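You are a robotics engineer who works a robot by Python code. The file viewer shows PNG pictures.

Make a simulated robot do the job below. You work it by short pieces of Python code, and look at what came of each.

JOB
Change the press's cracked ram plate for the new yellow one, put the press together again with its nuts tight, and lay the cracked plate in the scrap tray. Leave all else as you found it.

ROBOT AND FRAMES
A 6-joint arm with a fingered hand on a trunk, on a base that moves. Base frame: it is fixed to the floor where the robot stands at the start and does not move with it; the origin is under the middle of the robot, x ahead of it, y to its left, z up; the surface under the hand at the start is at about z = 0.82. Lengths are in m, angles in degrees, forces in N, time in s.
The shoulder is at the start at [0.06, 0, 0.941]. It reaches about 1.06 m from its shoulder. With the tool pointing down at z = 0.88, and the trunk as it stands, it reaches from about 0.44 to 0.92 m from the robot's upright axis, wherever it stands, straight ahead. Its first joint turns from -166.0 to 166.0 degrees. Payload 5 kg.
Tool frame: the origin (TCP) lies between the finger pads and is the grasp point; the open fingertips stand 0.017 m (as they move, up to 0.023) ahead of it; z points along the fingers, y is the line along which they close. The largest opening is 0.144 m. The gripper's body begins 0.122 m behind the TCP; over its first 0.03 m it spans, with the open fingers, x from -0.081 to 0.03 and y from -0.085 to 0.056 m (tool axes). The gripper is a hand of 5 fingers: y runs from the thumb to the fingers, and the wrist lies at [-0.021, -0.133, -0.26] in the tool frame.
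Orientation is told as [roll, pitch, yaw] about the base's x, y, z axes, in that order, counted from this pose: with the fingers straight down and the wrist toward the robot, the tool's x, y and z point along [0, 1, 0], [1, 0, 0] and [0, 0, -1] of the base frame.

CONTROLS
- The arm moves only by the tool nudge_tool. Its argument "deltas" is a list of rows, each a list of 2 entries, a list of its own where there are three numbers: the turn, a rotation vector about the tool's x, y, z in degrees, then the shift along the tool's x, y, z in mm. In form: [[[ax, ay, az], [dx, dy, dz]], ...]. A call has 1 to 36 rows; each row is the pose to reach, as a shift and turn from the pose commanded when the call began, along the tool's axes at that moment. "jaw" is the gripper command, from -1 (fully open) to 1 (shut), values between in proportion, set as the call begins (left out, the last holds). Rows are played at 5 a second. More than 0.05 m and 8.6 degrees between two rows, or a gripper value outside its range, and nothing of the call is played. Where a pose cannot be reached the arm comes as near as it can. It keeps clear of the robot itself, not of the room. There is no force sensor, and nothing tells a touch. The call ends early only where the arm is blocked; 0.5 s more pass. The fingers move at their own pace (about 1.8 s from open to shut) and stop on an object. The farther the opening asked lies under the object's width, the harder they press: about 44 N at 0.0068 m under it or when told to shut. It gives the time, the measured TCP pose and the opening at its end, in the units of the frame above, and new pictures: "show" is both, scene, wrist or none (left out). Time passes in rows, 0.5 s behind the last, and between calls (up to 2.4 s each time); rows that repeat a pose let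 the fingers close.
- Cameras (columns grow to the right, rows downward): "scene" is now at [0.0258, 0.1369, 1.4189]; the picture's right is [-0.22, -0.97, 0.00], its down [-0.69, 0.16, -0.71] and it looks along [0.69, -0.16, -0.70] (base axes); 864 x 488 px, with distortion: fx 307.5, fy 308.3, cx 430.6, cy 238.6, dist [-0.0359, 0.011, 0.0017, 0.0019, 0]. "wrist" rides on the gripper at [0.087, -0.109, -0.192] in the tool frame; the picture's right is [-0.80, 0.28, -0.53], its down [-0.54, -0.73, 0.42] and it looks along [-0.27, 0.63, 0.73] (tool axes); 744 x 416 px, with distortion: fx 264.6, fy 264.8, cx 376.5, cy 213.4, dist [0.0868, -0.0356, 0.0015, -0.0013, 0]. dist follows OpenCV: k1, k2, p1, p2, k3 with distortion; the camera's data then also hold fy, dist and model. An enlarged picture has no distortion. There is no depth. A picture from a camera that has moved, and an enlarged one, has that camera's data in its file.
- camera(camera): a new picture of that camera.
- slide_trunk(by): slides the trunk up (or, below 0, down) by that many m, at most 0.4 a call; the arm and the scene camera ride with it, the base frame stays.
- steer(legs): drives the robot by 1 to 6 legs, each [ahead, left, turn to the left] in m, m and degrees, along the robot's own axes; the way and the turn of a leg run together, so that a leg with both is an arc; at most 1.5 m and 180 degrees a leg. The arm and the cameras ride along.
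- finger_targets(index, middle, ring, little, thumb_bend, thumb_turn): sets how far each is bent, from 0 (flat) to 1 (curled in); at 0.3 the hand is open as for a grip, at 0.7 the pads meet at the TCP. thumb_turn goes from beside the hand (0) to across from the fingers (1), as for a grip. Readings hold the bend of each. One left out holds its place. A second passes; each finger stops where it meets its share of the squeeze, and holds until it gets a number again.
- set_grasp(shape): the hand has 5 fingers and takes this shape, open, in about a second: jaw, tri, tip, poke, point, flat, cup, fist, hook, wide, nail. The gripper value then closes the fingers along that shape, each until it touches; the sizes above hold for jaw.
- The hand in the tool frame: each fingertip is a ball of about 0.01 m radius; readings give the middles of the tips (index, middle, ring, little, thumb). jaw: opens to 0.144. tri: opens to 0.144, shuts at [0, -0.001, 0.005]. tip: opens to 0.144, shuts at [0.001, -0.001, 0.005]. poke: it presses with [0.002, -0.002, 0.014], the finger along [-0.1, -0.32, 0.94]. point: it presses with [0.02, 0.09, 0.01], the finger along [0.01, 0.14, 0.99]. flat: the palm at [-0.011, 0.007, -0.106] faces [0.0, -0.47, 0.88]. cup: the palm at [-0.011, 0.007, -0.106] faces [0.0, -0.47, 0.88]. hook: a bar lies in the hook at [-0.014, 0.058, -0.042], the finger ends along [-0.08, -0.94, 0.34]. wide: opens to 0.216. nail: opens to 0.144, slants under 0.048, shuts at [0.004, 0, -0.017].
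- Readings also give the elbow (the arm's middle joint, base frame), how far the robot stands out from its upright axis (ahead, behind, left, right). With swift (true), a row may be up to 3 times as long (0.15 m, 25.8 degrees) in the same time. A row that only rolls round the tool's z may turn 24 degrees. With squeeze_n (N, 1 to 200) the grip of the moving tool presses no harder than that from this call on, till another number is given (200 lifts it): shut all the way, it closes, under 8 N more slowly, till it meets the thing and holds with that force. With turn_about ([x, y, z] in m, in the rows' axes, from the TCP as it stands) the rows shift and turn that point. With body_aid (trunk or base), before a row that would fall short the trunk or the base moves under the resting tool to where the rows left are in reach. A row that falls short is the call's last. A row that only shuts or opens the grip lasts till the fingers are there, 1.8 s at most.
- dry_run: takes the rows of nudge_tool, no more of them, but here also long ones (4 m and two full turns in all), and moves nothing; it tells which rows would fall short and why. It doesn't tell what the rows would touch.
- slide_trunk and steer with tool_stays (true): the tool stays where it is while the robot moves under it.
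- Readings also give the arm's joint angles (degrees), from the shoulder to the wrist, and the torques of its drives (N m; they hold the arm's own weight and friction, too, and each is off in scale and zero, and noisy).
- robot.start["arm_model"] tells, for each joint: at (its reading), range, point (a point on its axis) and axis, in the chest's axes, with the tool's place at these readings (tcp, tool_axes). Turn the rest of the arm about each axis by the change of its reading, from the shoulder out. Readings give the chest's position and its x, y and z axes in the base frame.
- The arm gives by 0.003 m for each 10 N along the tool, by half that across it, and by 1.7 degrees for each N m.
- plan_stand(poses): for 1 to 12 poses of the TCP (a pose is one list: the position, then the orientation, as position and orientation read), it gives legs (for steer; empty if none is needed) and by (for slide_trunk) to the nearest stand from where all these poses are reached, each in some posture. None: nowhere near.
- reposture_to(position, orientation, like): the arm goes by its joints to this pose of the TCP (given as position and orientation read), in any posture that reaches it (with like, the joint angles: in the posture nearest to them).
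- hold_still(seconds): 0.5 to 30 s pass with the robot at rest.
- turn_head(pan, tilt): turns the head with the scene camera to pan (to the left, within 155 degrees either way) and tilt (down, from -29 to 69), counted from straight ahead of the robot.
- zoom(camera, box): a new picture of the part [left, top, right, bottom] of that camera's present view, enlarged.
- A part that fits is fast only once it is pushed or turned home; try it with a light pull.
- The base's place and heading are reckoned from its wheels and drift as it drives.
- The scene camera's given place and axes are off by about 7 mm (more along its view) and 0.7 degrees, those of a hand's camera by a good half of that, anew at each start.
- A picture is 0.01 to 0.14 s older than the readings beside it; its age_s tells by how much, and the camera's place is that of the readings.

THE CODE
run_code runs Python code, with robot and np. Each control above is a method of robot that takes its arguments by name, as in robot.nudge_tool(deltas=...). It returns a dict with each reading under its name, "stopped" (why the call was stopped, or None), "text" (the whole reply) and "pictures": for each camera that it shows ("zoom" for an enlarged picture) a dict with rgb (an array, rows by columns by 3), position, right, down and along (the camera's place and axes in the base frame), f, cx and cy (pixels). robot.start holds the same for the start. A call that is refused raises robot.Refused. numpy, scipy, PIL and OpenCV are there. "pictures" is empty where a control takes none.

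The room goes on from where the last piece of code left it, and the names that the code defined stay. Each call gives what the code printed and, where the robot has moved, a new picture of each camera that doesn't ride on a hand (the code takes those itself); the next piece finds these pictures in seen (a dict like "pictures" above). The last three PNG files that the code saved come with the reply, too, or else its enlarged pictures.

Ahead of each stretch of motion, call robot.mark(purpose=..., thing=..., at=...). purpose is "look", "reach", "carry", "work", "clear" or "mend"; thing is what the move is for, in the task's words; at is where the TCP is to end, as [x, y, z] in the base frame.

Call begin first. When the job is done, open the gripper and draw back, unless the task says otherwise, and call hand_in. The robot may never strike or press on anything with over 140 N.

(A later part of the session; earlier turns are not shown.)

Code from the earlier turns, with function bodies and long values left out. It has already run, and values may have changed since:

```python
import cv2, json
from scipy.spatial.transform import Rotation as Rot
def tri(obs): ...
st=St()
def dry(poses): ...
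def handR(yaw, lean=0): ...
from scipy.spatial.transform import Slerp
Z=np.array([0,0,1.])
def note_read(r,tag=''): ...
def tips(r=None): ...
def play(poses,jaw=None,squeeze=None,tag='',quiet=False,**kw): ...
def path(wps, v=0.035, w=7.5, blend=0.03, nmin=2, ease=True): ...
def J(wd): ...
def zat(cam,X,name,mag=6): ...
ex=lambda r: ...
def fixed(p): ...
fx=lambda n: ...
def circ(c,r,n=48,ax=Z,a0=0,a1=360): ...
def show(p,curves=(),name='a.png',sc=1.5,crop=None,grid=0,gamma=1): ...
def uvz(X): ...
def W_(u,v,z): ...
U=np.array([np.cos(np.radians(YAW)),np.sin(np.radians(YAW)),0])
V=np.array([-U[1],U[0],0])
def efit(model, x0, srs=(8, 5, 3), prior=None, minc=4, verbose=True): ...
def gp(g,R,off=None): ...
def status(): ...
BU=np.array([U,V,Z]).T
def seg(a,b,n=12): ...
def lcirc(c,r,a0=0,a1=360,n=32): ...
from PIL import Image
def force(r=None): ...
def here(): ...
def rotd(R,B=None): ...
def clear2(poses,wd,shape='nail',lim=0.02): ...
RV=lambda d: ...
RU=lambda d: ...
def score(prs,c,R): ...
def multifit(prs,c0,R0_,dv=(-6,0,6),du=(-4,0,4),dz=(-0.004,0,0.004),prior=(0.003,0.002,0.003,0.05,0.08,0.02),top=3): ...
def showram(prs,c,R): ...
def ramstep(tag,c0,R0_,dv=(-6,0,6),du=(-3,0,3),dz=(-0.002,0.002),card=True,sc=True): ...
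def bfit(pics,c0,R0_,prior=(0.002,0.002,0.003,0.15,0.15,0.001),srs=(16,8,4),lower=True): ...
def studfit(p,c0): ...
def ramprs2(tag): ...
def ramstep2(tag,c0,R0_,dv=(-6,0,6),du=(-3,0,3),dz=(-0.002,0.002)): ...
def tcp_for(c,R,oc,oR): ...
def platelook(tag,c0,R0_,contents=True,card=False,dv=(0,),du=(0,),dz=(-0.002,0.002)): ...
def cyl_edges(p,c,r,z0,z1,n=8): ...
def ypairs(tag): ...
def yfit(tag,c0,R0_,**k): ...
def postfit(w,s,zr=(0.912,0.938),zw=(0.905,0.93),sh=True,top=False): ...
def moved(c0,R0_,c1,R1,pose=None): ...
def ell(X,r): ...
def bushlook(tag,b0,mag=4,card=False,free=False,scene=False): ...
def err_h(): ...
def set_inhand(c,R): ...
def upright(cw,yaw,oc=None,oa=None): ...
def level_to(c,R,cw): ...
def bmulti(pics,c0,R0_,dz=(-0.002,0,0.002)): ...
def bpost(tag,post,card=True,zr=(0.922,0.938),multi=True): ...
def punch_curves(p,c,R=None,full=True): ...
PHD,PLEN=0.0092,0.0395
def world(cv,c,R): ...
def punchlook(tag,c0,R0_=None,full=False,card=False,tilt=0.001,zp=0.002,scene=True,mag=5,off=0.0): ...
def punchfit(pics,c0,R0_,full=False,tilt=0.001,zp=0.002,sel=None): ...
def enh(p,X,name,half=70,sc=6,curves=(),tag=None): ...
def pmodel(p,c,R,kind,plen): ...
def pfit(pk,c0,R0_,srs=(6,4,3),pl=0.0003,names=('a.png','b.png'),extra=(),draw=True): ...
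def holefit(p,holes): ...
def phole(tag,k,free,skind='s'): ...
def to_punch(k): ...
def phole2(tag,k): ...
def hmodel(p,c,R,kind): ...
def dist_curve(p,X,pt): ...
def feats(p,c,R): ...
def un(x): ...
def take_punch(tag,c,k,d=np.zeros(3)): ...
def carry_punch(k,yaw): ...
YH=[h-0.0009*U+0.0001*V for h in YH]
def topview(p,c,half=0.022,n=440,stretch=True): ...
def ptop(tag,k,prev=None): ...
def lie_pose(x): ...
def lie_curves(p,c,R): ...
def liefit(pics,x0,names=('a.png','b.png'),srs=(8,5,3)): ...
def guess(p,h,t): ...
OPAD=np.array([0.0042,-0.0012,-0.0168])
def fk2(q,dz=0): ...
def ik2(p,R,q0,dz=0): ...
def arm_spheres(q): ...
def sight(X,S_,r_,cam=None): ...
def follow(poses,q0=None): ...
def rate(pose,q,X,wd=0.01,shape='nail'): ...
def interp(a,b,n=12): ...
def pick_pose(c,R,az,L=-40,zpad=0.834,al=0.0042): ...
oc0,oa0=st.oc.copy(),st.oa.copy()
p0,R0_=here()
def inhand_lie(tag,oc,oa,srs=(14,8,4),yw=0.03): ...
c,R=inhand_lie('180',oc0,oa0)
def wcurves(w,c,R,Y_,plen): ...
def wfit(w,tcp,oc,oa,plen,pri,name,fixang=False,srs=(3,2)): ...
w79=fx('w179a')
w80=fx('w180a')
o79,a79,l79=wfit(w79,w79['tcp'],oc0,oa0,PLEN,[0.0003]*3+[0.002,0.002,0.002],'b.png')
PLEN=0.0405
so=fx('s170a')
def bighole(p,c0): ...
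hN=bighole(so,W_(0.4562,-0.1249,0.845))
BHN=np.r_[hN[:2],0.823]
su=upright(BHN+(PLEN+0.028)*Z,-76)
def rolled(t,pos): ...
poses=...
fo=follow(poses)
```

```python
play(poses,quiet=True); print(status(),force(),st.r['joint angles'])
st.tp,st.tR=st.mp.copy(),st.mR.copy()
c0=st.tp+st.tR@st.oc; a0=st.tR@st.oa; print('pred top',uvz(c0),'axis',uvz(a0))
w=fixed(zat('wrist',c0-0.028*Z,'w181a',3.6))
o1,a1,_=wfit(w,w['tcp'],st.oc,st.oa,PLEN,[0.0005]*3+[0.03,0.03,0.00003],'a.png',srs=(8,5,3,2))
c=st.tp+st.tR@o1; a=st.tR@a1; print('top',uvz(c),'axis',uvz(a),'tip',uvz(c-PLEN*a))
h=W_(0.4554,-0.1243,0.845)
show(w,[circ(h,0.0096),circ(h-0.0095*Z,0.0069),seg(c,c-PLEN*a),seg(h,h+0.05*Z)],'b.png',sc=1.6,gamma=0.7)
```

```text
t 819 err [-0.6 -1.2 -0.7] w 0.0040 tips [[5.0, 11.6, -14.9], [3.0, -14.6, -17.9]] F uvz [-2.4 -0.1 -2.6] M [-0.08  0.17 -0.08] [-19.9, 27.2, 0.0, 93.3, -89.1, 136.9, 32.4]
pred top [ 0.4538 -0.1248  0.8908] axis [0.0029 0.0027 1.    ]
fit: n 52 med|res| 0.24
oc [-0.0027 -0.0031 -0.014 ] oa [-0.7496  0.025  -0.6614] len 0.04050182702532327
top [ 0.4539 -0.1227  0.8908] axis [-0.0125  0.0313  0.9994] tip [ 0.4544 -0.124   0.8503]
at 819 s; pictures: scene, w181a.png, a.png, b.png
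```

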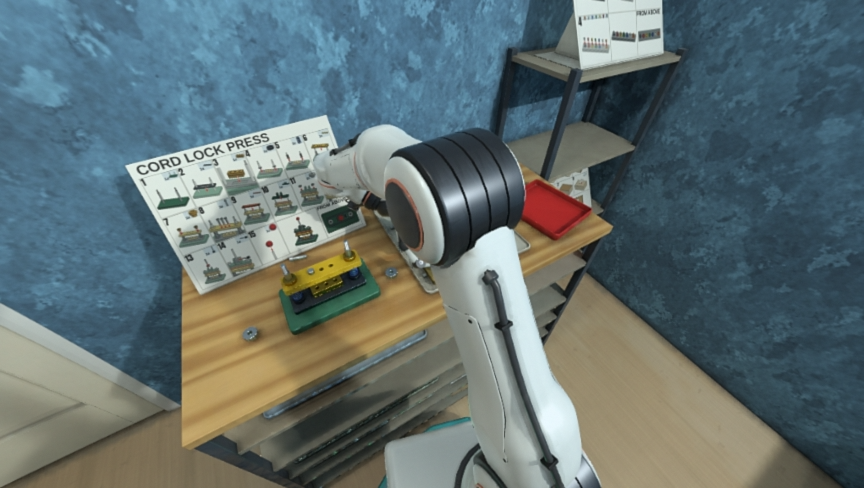

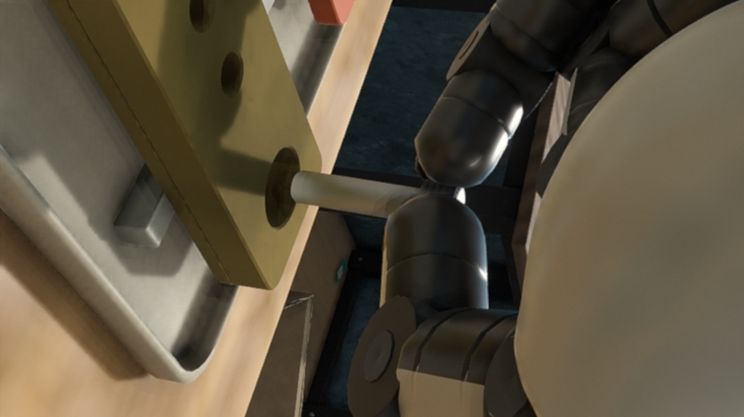

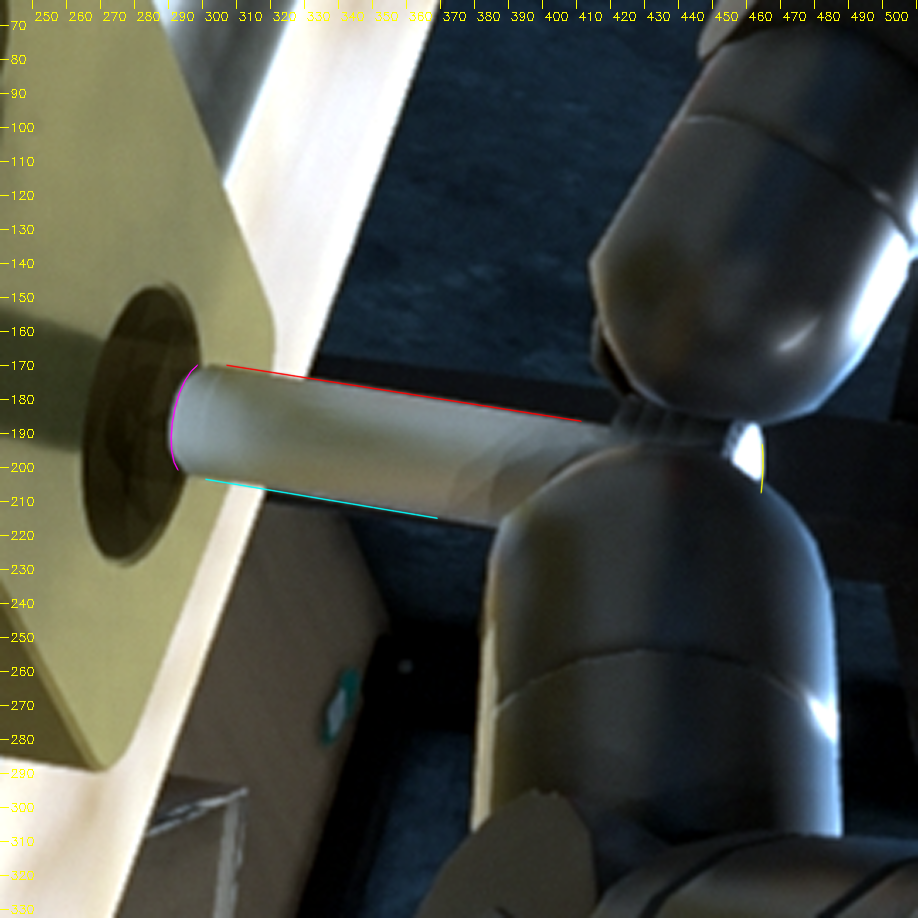

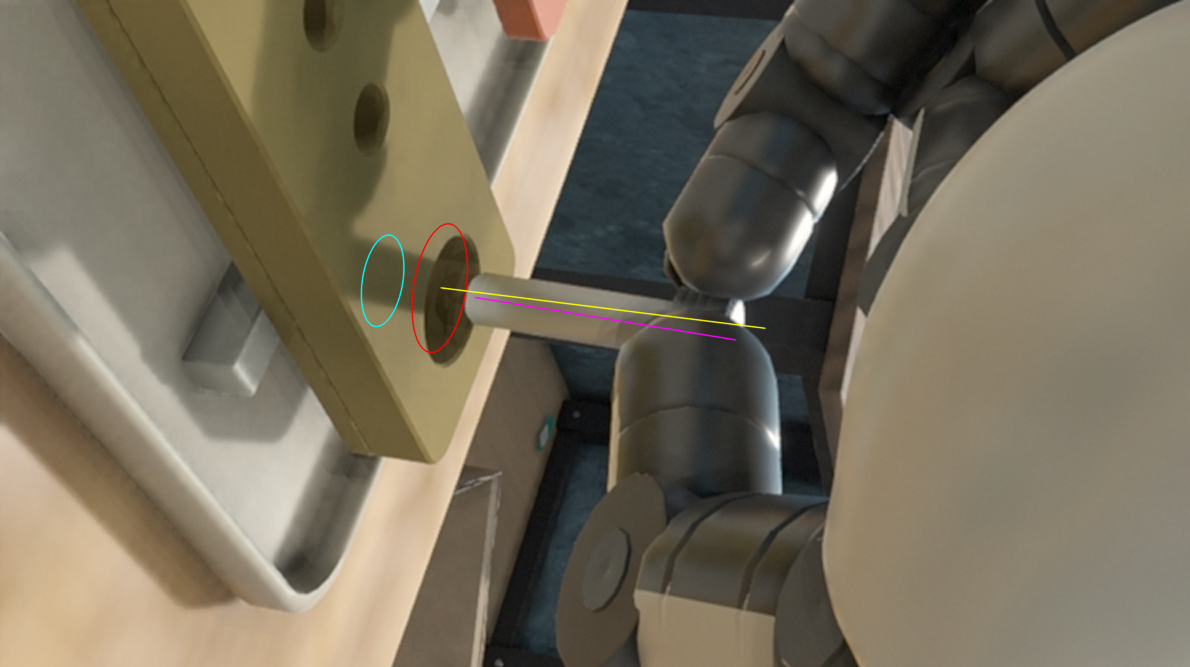

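```python
PD=W_(0.5803,-0.1272,0)-W_(0.4562,-0.1249,0); PD/=np.linalg.norm(PD); PN=np.cross(Z,PD)
def oldcv(h):
    return [circ(h,0.0096)]+[circ(h+(0.042+k*0.0199)*PD,0.0049) for k in (0,1)]+[seg(h+0.02*PN-0.012*PD,h+0.02*PN+0.07*PD),seg(h-0.02*PN-0.01*PD,h-0.02*PN+0.04*PD),seg(h+0.02*PN-0.012*PD-0.0138*Z,h+0.02*PN+0.07*PD-0.0138*Z),seg(h-0.0178*PD-0.014*PN,h-0.0178*PD+0.014*PN)]
x=efit(lambda x:[(w,cv) for cv in oldcv(h+x)],np.array([0,0,0.0018])+0.0015*V,srs=(8,5,3),prior=np.array([0.003]*3),minc=2); hh=h+x
print('hole in measured frame',uvz(hh),'tip - hole',(uvz(c-PLEN*a-hh)*1000).round(1))
show(w,oldcv(hh)+[seg(hh,hh+0.05*Z)],'b.png',sc=1.6,gamma=0.7)
```

```text
fit: n 168 med|res| 0.76
hole in measured frame [ 0.4512 -0.1256  0.8455] tip - hole [3.1 1.6 4.8]
at 819 s; pictures: b.png
```

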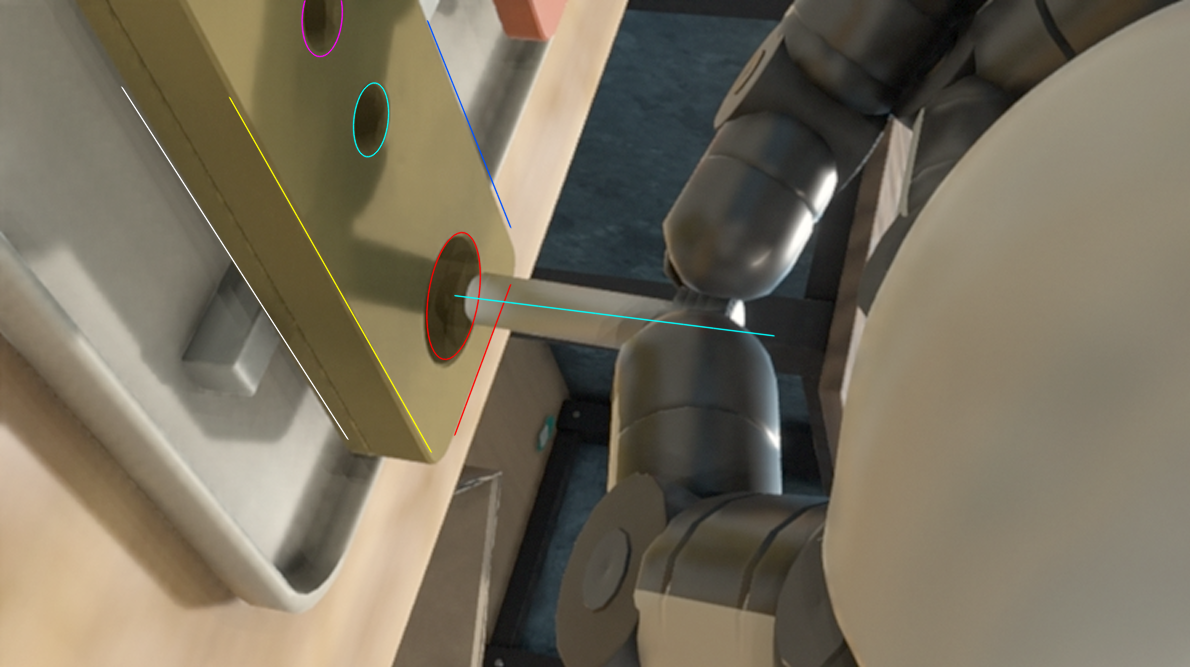

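```python
s=fixed(zat('scene',h+0.02*Z,'s181a',6))
show(s,[circ(h,0.0096),seg(c,c-PLEN*a)]+[(st.tp+st.tR@t)[None] for t in tips()[[0,4]]],'a.png',gamma=0.7)
```

```text
at 819 s; pictures: s181a.png, a.png
```

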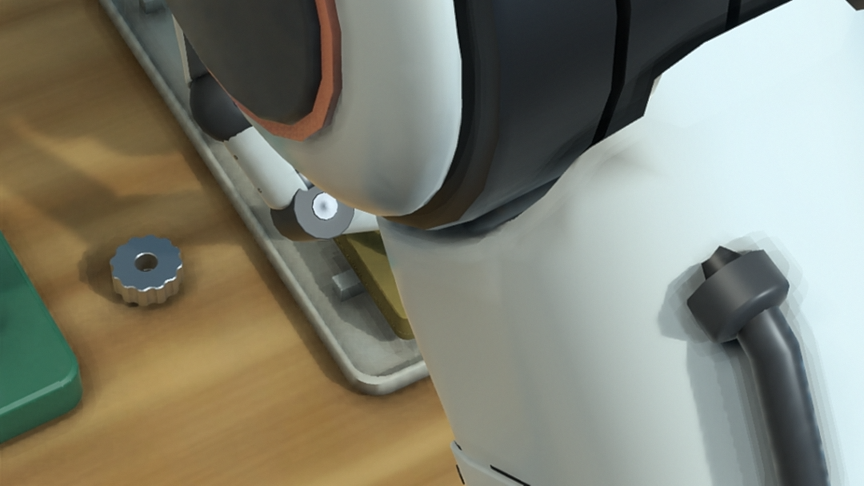

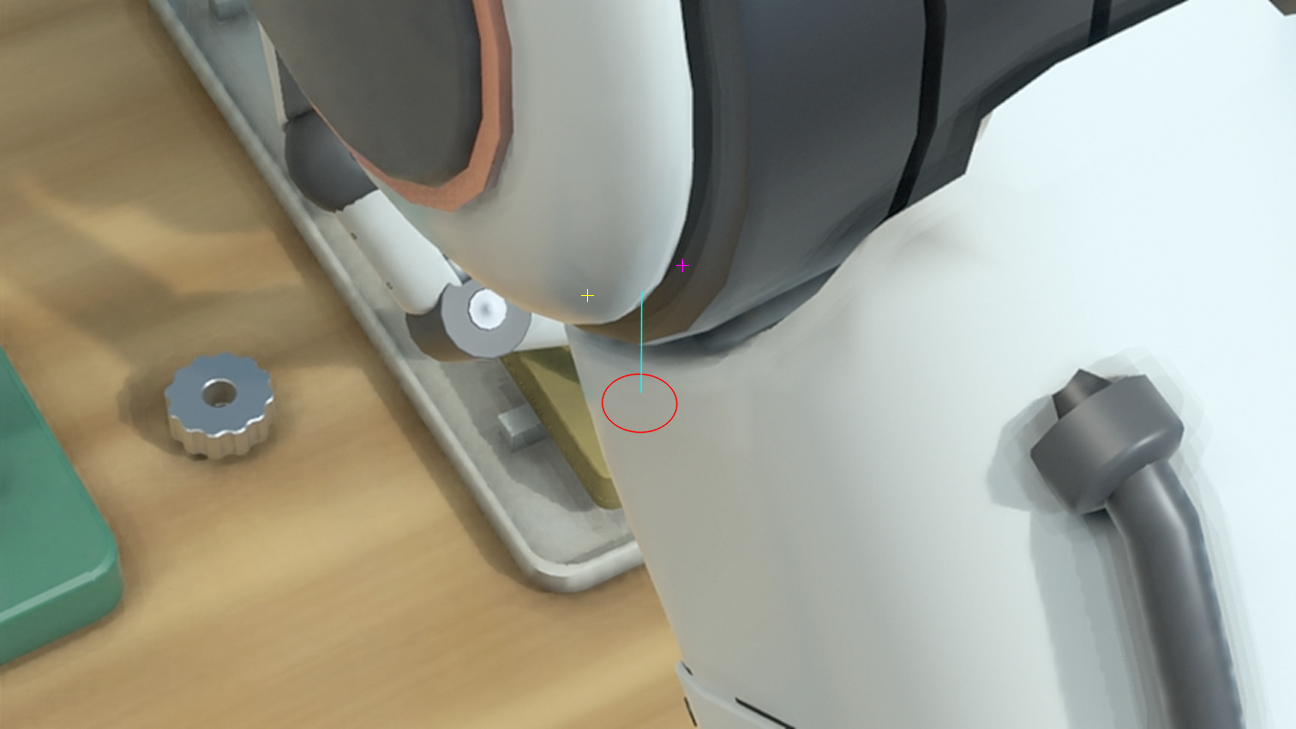

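```python
st.oc,st.oa=o1,a1
tip=c-PLEN*a; k=np.cross(a,Z); Q=ex(0.8*k); p0,R0_=here()
p1=tip+Q@(p0-tip)-0.0007*U-0.0004*V; R1_=Q@R0_
play([(p1-dz*Z,R1_) for dz in (0.002,0.006,0.0105,0.0135,0.0158)],quiet=True); print(status(),force())
st.tp,st.tR=st.mp.copy(),st.mR.copy()
c0=st.tp+st.tR@st.oc; a0=st.tR@st.oa; print('pred top',uvz(c0),'axis',uvz(a0),'tip',uvz(c0-PLEN*a0))
w=fixed(zat('wrist',c0-0.028*Z,'w182a',3.6))
R0p=ex(np.cross(Z,a0))@BU
show(w,wcurves(w,c0,R0p,st.tR[:,1],PLEN)+oldcv(hh)[:3],'a.png',sc=1.6,gamma=0.7)
```

```text
t 820 err [-2.3 -0.6 -0.1] w 0.0040 tips [[5.0, 11.6, -14.9], [3.0, -14.6, -17.9]] F uvz [-2.7  0.6 -2.1] M [-0.2   0.19  0.03]
pred top [ 0.452  -0.123   0.8756] axis [-0.0064  0.0067  1.    ] tip [ 0.4523 -0.1233  0.8351]
at 820 s; pictures: scene, w182a.png, a.png
```

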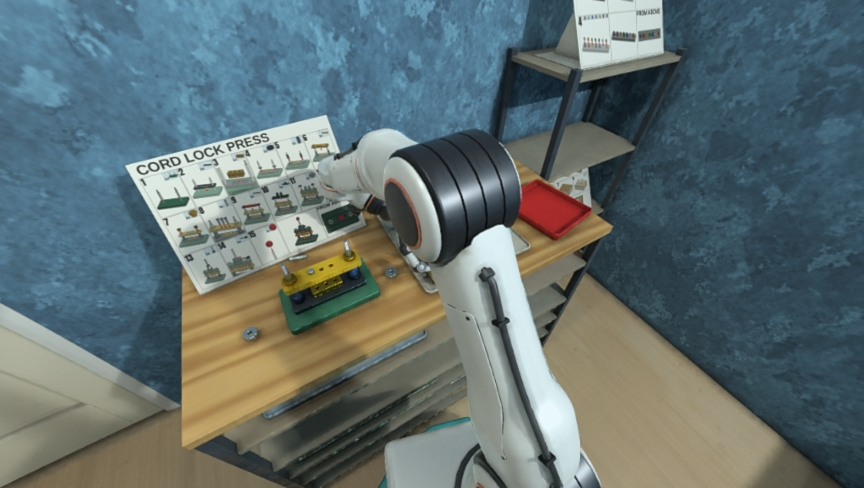

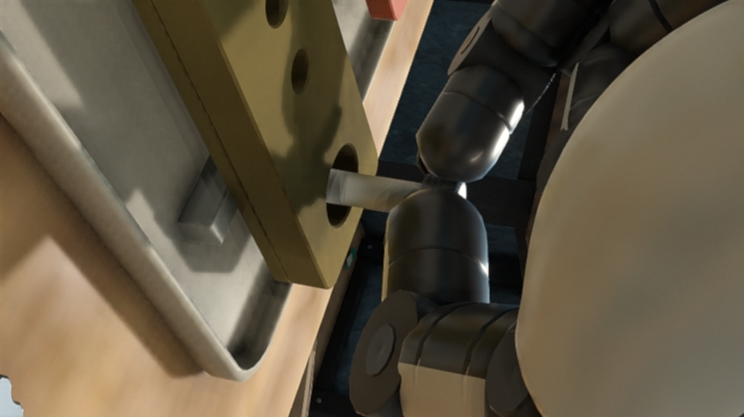

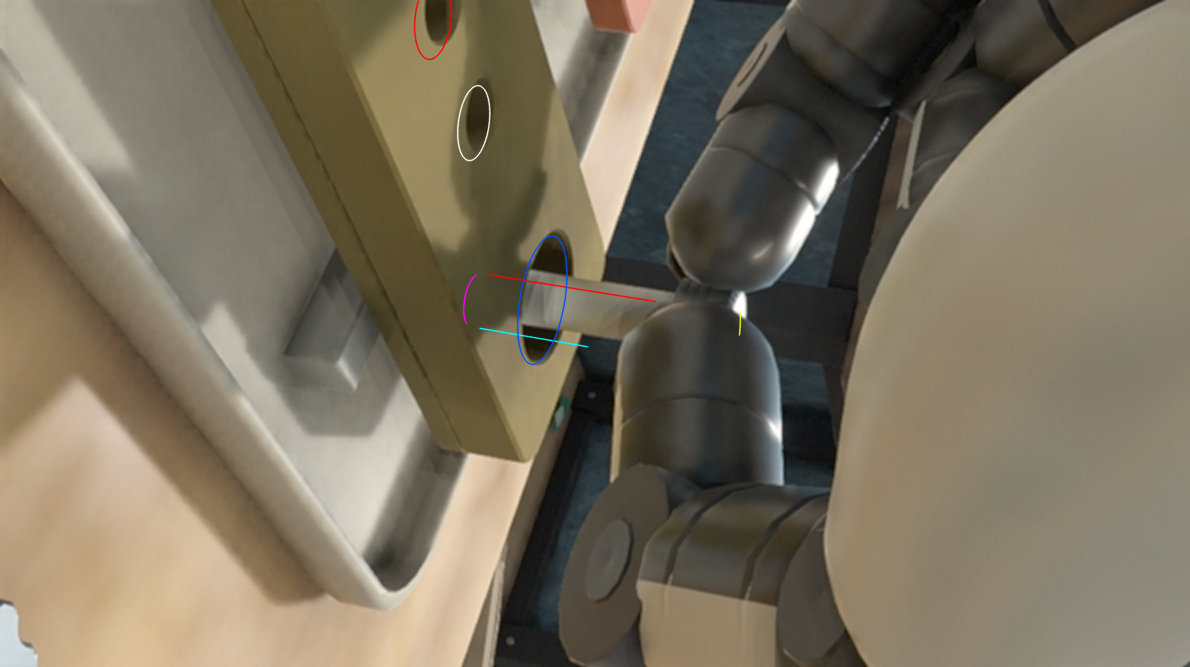

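```python
def finger_rel(w,ref):
    # compare the patch around the head with a reference picture, after aligning on the fingers
    g0=cv2.cvtColor(ref['rgb'],cv2.COLOR_RGB2GRAY); g1=cv2.cvtColor(w['rgb'],cv2.COLOR_RGB2GRAY)
    return g0,g1
p0,R0_=here()
play([(p0-0.0012*Z,R0_),(p0-0.0028*Z,R0_)],quiet=True); print(status(),force())
st.tp,st.tR=st.mp.copy(),st.mR.copy()
c0=st.tp+st.tR@st.oc; a0=st.tR@st.oa; print('pred top',uvz(c0),'tip',uvz(c0-PLEN*a0))
w2=fixed(zat('wrist',c0-0.028*Z,'w183a',3.6))
Image.fromarray(cv2.resize(np.hstack([w['rgb'][110:270,300:520],w2['rgb'][110:270,300:520]]),None,fx=3,fy=3,interpolation=cv2.INTER_CUBIC)).save('a.png')
```

```text
t 821 err [-2.2 -0.3  1.5] w 0.0040 tips [[5.0, 11.6, -14.9], [3.0, -14.6, -17.9]] F uvz [-2.5  0.4 -2.9] M [-0.09  0.04  0.03]
pred top [ 0.4522 -0.1228  0.8745] tip [ 0.4525 -0.123   0.834 ]
at 821 s; pictures: scene, w183a.png, a.png
```

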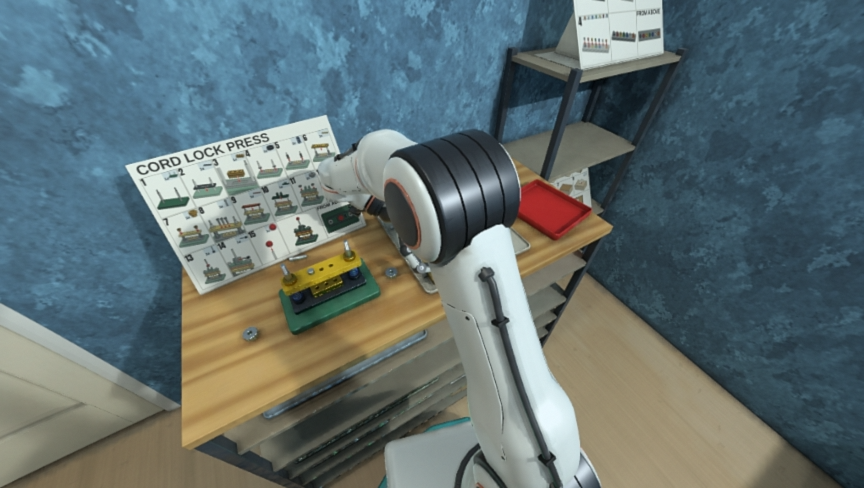

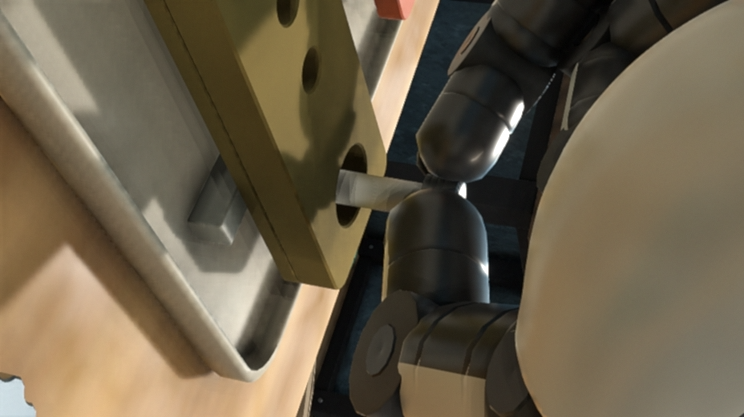

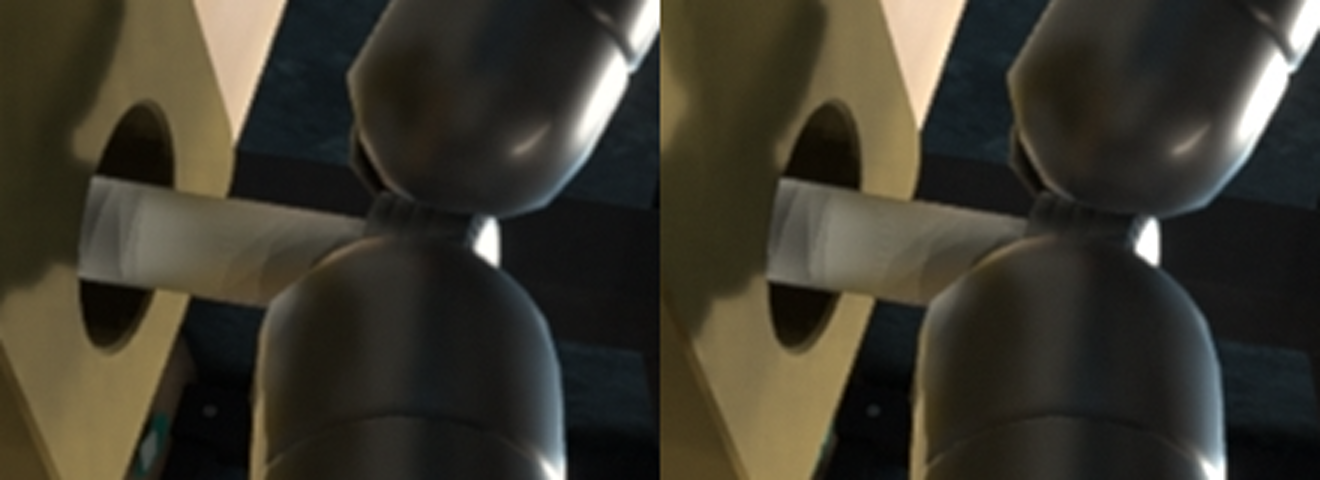

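```python
p0,R0_=here()
play([(p0-dz*Z,R0_) for dz in (0.002,0.005,0.0075,0.0088)],quiet=True); print(status(),force())
st.tp,st.tR=st.mp.copy(),st.mR.copy()
c0=st.tp+st.tR@st.oc; a0=st.tR@st.oa; print('pred top',uvz(c0),'tip',uvz(c0-PLEN*a0),uvz(a0))
w3=fixed(zat('wrist',c0-0.028*Z,'w184a',3.6))
Image.fromarray(cv2.resize(np.hstack([w2['rgb'][110:270,300:520],w3['rgb'][110:270,300:520]]),None,fx=3,fy=3,interpolation=cv2.INTER_CUBIC)).save('a.png')
```

```text
t 822 err [-1.6 -0.6  1. ] w 0.0040 tips [[5.0, 11.6, -14.9], [3.0, -14.6, -17.9]] F uvz [-2.8  0.3  0.7] M [-0.17  0.15 -0.07]
pred top [ 0.4527 -0.1232  0.8652] tip [ 0.453  -0.1235  0.8247] [-0.0081  0.0067  0.9999]
at 822 s; pictures: scene, w184a.png, a.png
```

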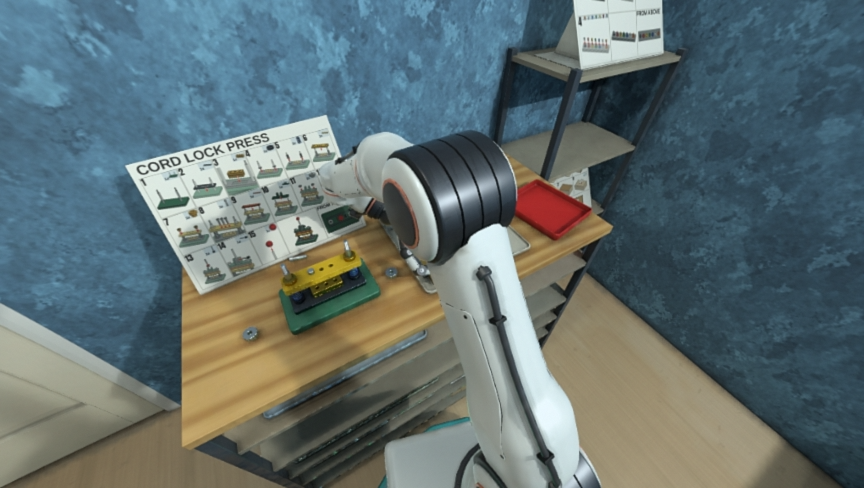

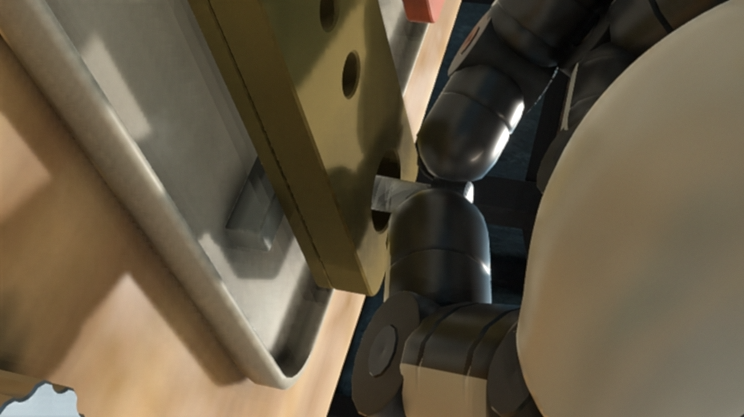

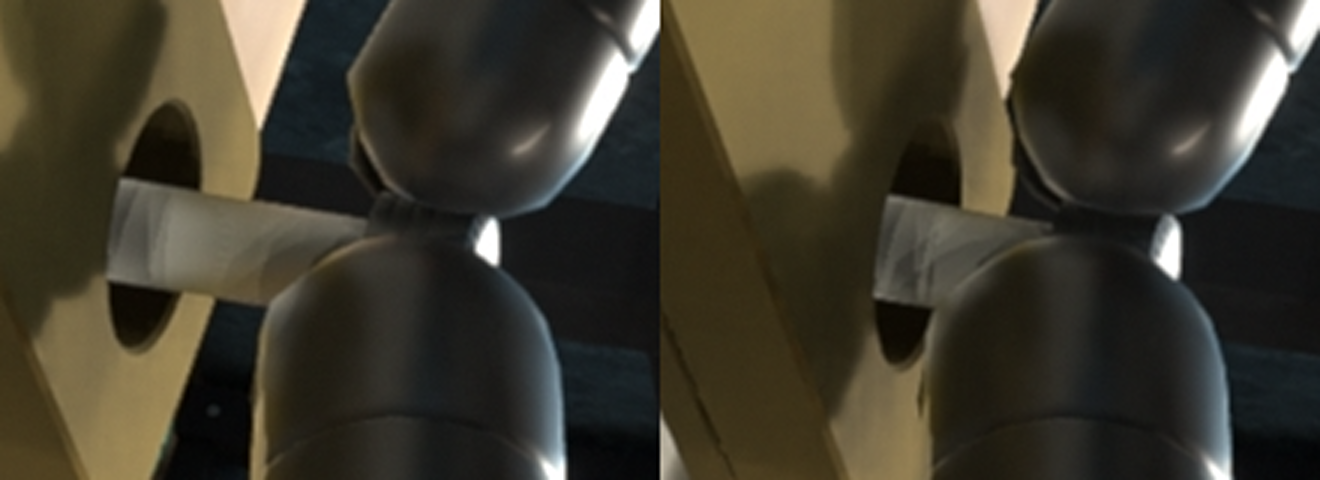

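```python
p0,R0_=here()
robot.mark(purpose='clear',thing='punch stood in the cracked plate',at=list(map(float,p0+0.06*Z)))
play([(p0,R0_)],jaw=J(0.026),quiet=True); print(status(),force())
st.tp,st.tR=st.mp.copy(),st.mR.copy()
w4=fixed(zat('wrist',c0-0.028*Z,'w185a',3.6))
show(w4,[seg(hh,hh+0.05*Z)],'a.png',sc=1.6,gamma=0.6)
```

```text
t 824 err [-2.7 -1.5  0.3] w 0.0265 tips [[4.6, 24.8, -15.7], [3.4, -23.7, -18.8]] F uvz [-2.8 -0.  -3.3] M [-0.12  0.03  0.09]
at 824 s; pictures: scene, w185a.png, a.png
```

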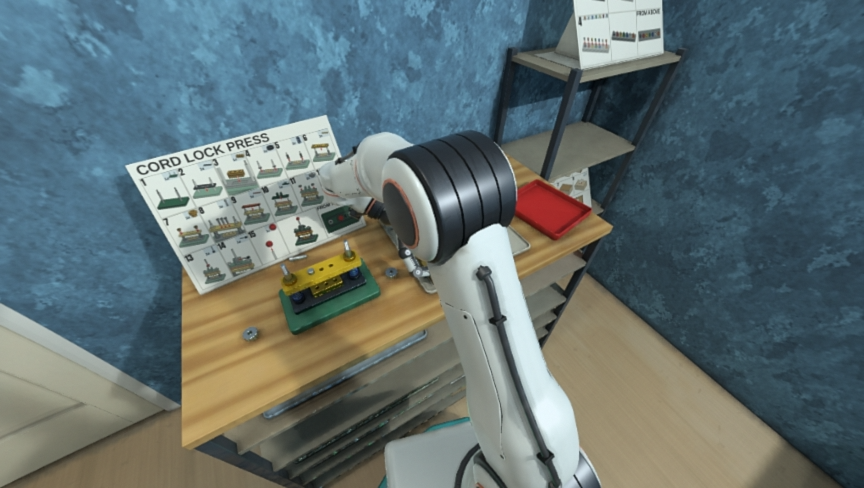

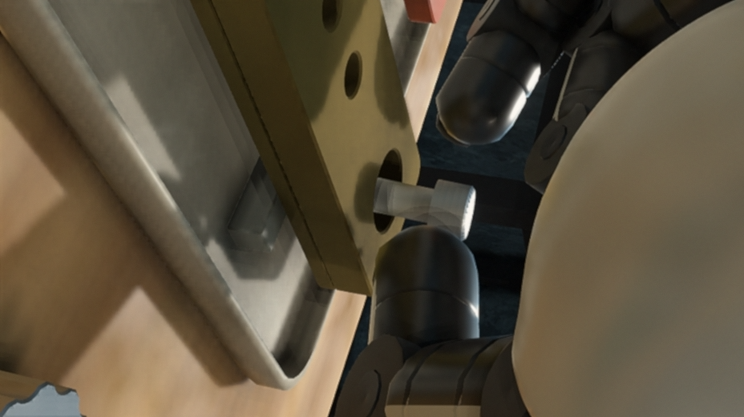

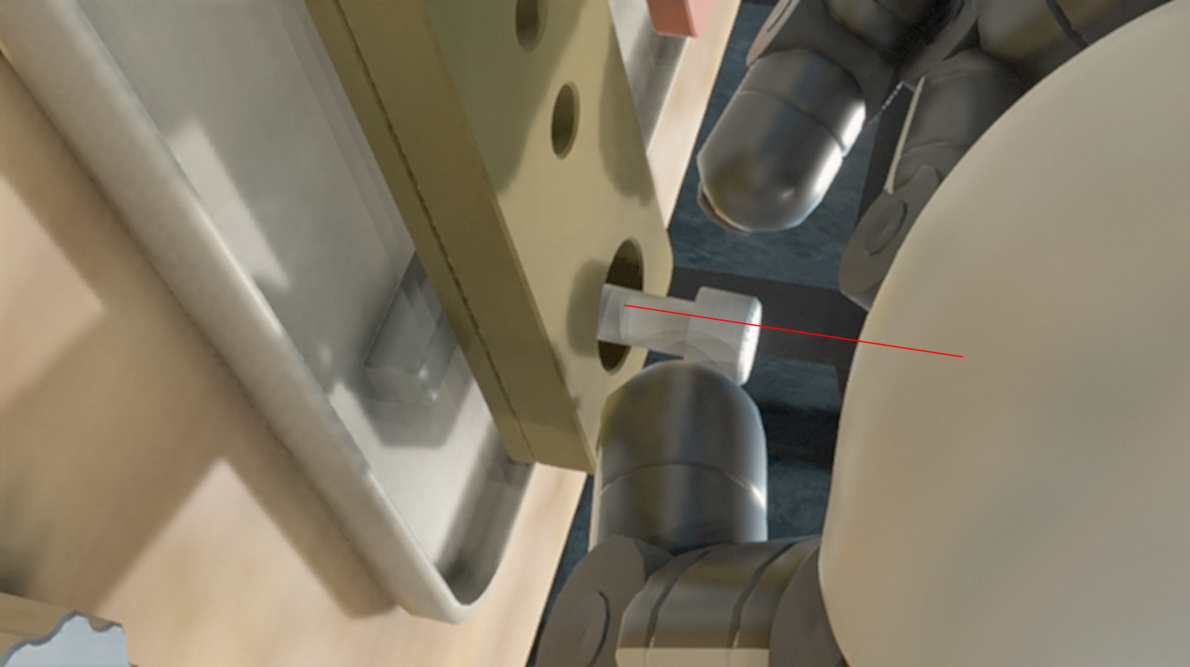

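```python
SP=W_(0.4545,-0.1232,0.8635)
RT80=handR(80)
OCG=np.array([0.0,0.002,0.0052])   # head's middle in the three-pad cage
p0,R0_=here(); pad=p0+R0_@OPAD
hov=gp(SP+0.040*Z,RT80,OCG)
poses=path([(p0+0.03*Z,R0_),gp(pad+0.075*Z,handR(-45,18),OPAD),gp(pad+0.075*Z,handR(25,0),OPAD),hov],v=0.02,w=8,blend=0.012)
fo=follow(poses); print(len(poses),clear2(poses,0.026,lim=0.04),dry(poses)[:100])
for (q,e),ps in list(zip(fo,poses))[::3]+[(fo[-1],poses[-1])]: print((uvz(ps[0]+ps[1]@OPAD)*1000).round(0),*rate(ps,q,SP,0.026))
for yaw in (70,80,90):
    for k in (1,2): print(yaw,k,clear2([gp(YH[k]+z*Z,handR(yaw),OCG) for z in (0.037,0.028)],0.008,'tri',lim=0.025),clear2([gp(YH[k]+z*Z,handR(yaw),OCG) for z in (0.028,0.05,0.07)],0.018,'tri',lim=0.025))
```

```text
25 {'table': (39, 0)} every row is in reach
fingertips at the last pose, as now bent (base frame): [[0.469, 0.037, 0.925],
[ 461. -125.  868.] q [-19.0, 29.0, 93.0, -86.0, 133.0, 34.0] arm {} sight arm -41 hand 21 {}
[ 462. -125.  904.] q [-21.0, 18.0, 100.0, -81.0, 122.0, 39.0] arm {} sight arm -21 hand 24 {}
[ 461. -125.  929.] q [-22.0, -1.0, 115.0, -71.0, 94.0, 49.0] arm {} sight arm 3 hand 25 {}
[ 461. -124.  936.] q [-18.0, -15.0, 126.0, -59.0, 69.0, 41.0] arm {} sight arm 11 hand 16 {}
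[ 461. -124.  936.] q [-7.0, -23.0, 131.0, -33.0, 47.0, 10.0] arm {} sight arm 30 hand 11 {}
[ 461. -125.  936.] q [7.0, -22.0, 132.0, 9.0, 45.0, -49.0] arm {} sight arm 58 hand 25 {}
[ 457. -125.  933.] q [15.0, -15.0, 127.0, 22.0, 61.0, -92.0] arm {} sight arm 63 hand 34 {}
[ 452. -124.  928.] q [17.0, -6.0, 119.0, 18.0, 79.0, -120.0] arm {} sight arm 56 hand 42 {}
[ 449. -124.  926.] q [17.0, -1.0, 114.0, 12.0, 90.0, -136.0] arm {} sight arm 54 hand 37 {}
[ 449. -124.  926.] q [17.0, -1.0, 114.0, 12.0, 90.0, -136.0] arm {} sight arm 54 hand 37 {}
70 1 {'stack': (16, 1), 'studL': (20, 1), 'studR': (24, 1), 'punch': (9, 1)} {'stack': (16, 0), 'studL': (17, 0), 'studR': (22, 0), 'punch': (9, 0)}
70 2 {'stack': (17, 1), 'studR': (8, 1), 'postR': (13, 1), 'punch': (9, 1), 'bushR': (18, 1)} {'stack': (17, 0), 'studR': (9, 0), 'postR': (11, 0), 'punch': (9, 0), 'bushR': (17, 0)}
80 1 {'stack': (16, 1), 'studL': (17, 1), 'studR': (19, 1), 'punch': (8, 1)} {'stack': (16, 0), 'studL': (14, 0), 'postL': (25, 0), 'studR': (17, 0), 'punch': (9, 0)}
80 2 {'stack': (17, 1), 'studR': (3, 1), 'postR': (11, 1), 'punch': (9, 1), 'bushR': (17, 1)} {'stack': (17, 0), 'studR': (3, 0), 'postR': (8, 0), 'punch': (9, 0), 'bushR': (15, 0)}
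90 1 {'stack': (16, 1), 'studL': (17, 1), 'studR': (15, 1), 'punch': (8, 1)} {'stack': (16, 0), 'studL': (13, 0), 'postL': (24, 0), 'studR': (12, 0), 'postR': (23, 0), 'punch': (8, 0)}
90 2 {'stack': (17, 1), 'studR': (-1, 1), 'postR': (9, 1), 'punch': (9, 1), 'bushR': (16, 1)} {'stack': (17, 0), 'studR': (-3, 0), 'postR': (6, 0), 'punch': (9, 0), 'bushR': (13, 0)}
at 824 s; pictures: scene
```

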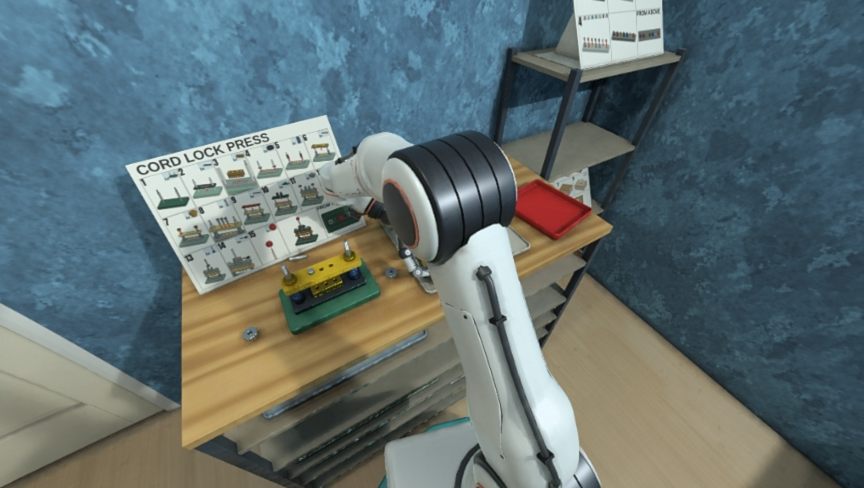

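```python
RT70=handR(70)
hov=gp(SP+0.040*Z,RT70,OCG)
poses=path([(p0+0.03*Z,R0_),gp(pad+0.07*Z,handR(-45,18),OPAD),gp(pad+0.07*Z,handR(20,0),OPAD),hov],v=0.02,w=8,blend=0.012)
robot.mark(purpose='mend',thing='standing punch, new three-finger grip',at=list(map(float,gp(SP-0.004*Z,RT70,OCG)[0])))
play(poses,quiet=True); note_read(robot.set_grasp(shape='tri')); print(status(),force())
c,R=punchlook('186',SP,zp=0.0005,tilt=0.001)
```

```text
t 830 err [-0.9  1.   0.1] w 0.1318 tips [[11.8, 76.5, 5.9], [1.4, -81.1, 3.0]] F uvz [ 0.9  1.3 -4.4] M [ 0.12 -0.09 -0.05]
fit: n 52 med|res| 0.96
 punch top [ 448.6 -124.9  871.6] [ 0. -0.  0.] tip [ 448.6 -124.9  831.1]
at 831 s; pictures: scene, s186a.png, a.png, b.png
```

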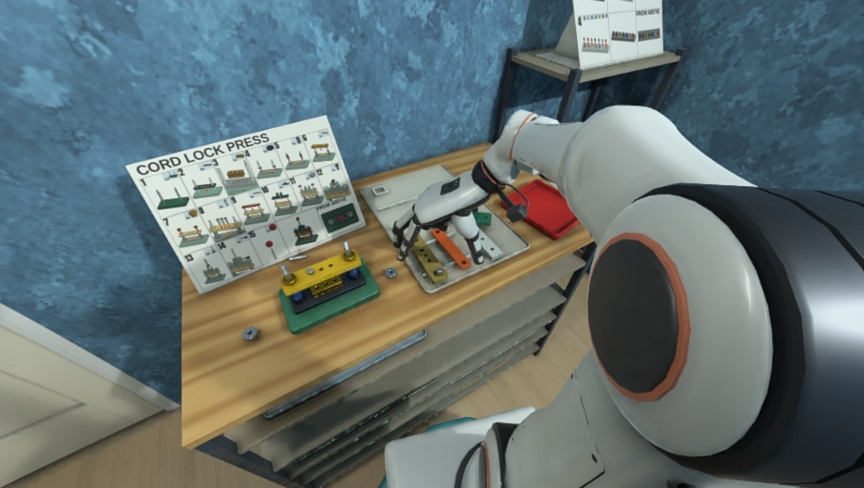

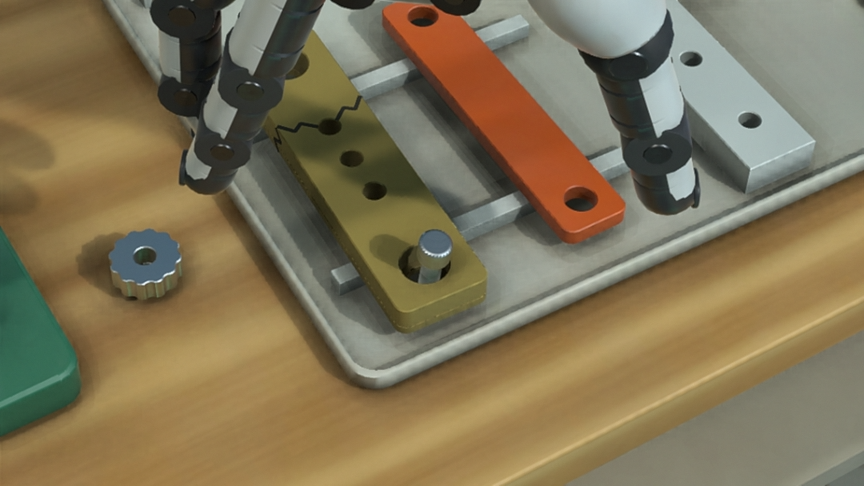

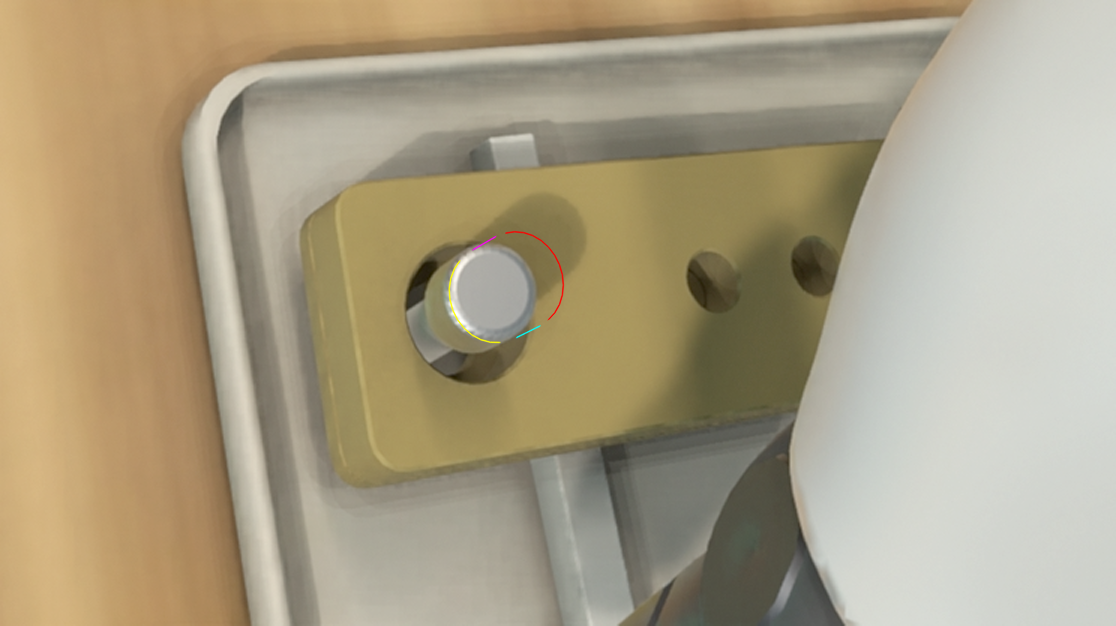

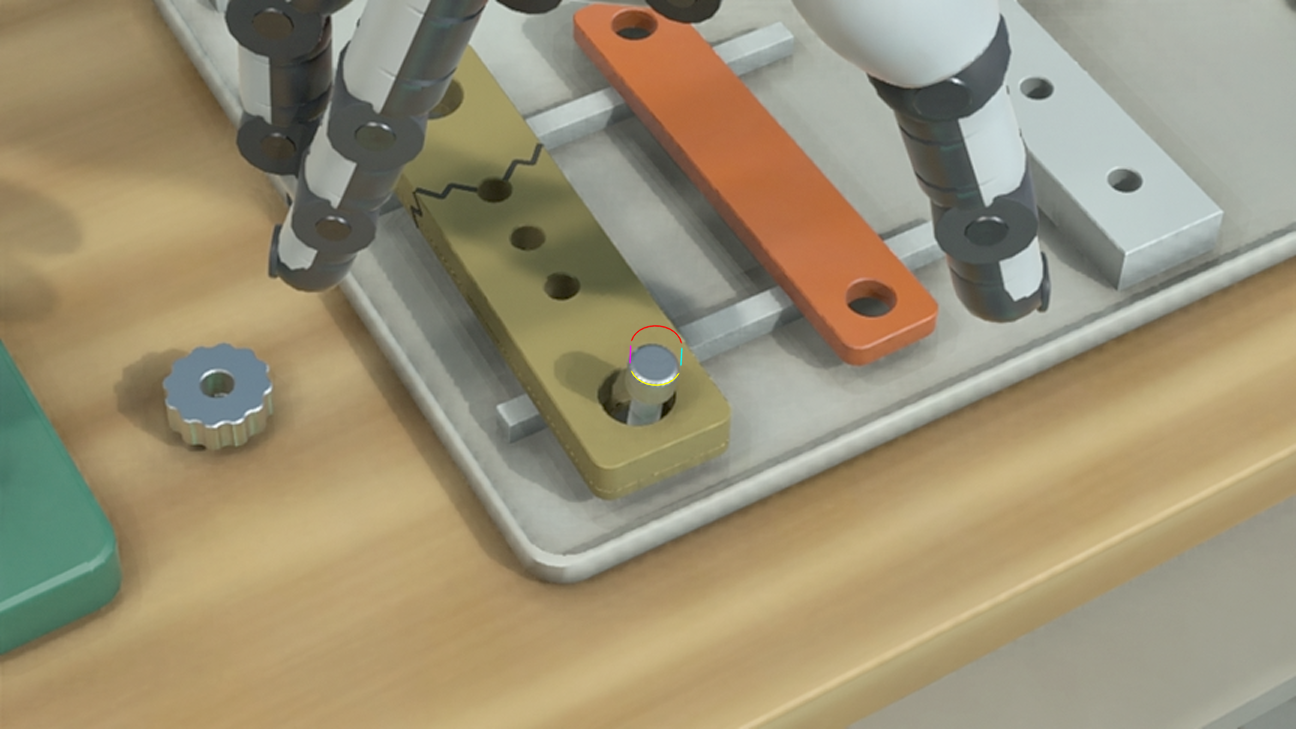

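```python
w,s=fx('w186a'),fx('s186a')
top,e=tri([(w,(328.3,193.3)),(s,(436,242.7))]); print(uvz(top),e)
def standfit(w,s,top,a0):
    R0_=ex(np.cross(Z,a0))@BU
    def un(x): return top+x[:3],ex(x[3]*U+x[4]*V)@R0_
    def cvs(p,c,R,kd):
        d=R.T@(p['position']-c); a=np.degrees(np.arctan2(d[1],d[0])); t=np.array([-np.sin(np.radians(a)),np.cos(np.radians(a)),0])
        o=[lcirc([0,0,-0.0008],0.0063,a+100,a+260,14),lcirc([0,0,0],0.0054,a-70,a+70,12)]+[seg(sg*0.0064*t+[0,0,-0.0015],sg*0.0064*t+[0,0,-PHD+0.001],6) for sg in (1,-1)]+[lcirc([0,0,-PHD+0.0004],0.0063,a-70,a+70,12)]
        o+=[seg(sg*0.004*t+[0,0,-PHD-0.011],sg*0.004*t+[0,0,-PHD-0.016],6) for sg in (1,-1)]
        return world(o,c,R)
    x=efit(lambda x:[(p,cv) for p,kd in ((w,'w'),(s,'s')) for cv in cvs(p,*un(x),kd)],np.zeros(5),srs=(6,4,3),prior=np.array([0.002]*3+[0.1]*2),minc=2); c,R=un(x)
    print('top',(uvz(c)*1000).round(1),rotd(R),'tip',(uvz(c-PLEN*R[:,2])*1000).round(1))
    enh(w,c-0.008*Z,'a.png',half=90,sc=5,curves=cvs(w,c,R,'w')); enh(s,c-0.008*Z,'b.png',half=50,sc=8,curves=cvs(s,c,R,'s'))
    return c,R
a0=top-W_(0.4548,-0.1232,0.823); a0/=np.linalg.norm(a0); print(uvz(a0))
c,R=standfit(w,s,top,a0)
```

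```text
[ 0.4483 -0.1246  0.8636] [1.2899968657658263e-06, 1.2899968657157912e-06]
[-0.157  -0.0336  0.987 ]
fit: n 119 med|res| 0.54
top [ 448.7 -124.6  863.3] [ 1.15 -6.92  0.03] tip [ 453.6 -123.8  823.1]
at 831 s; pictures: a.png, b.png
```

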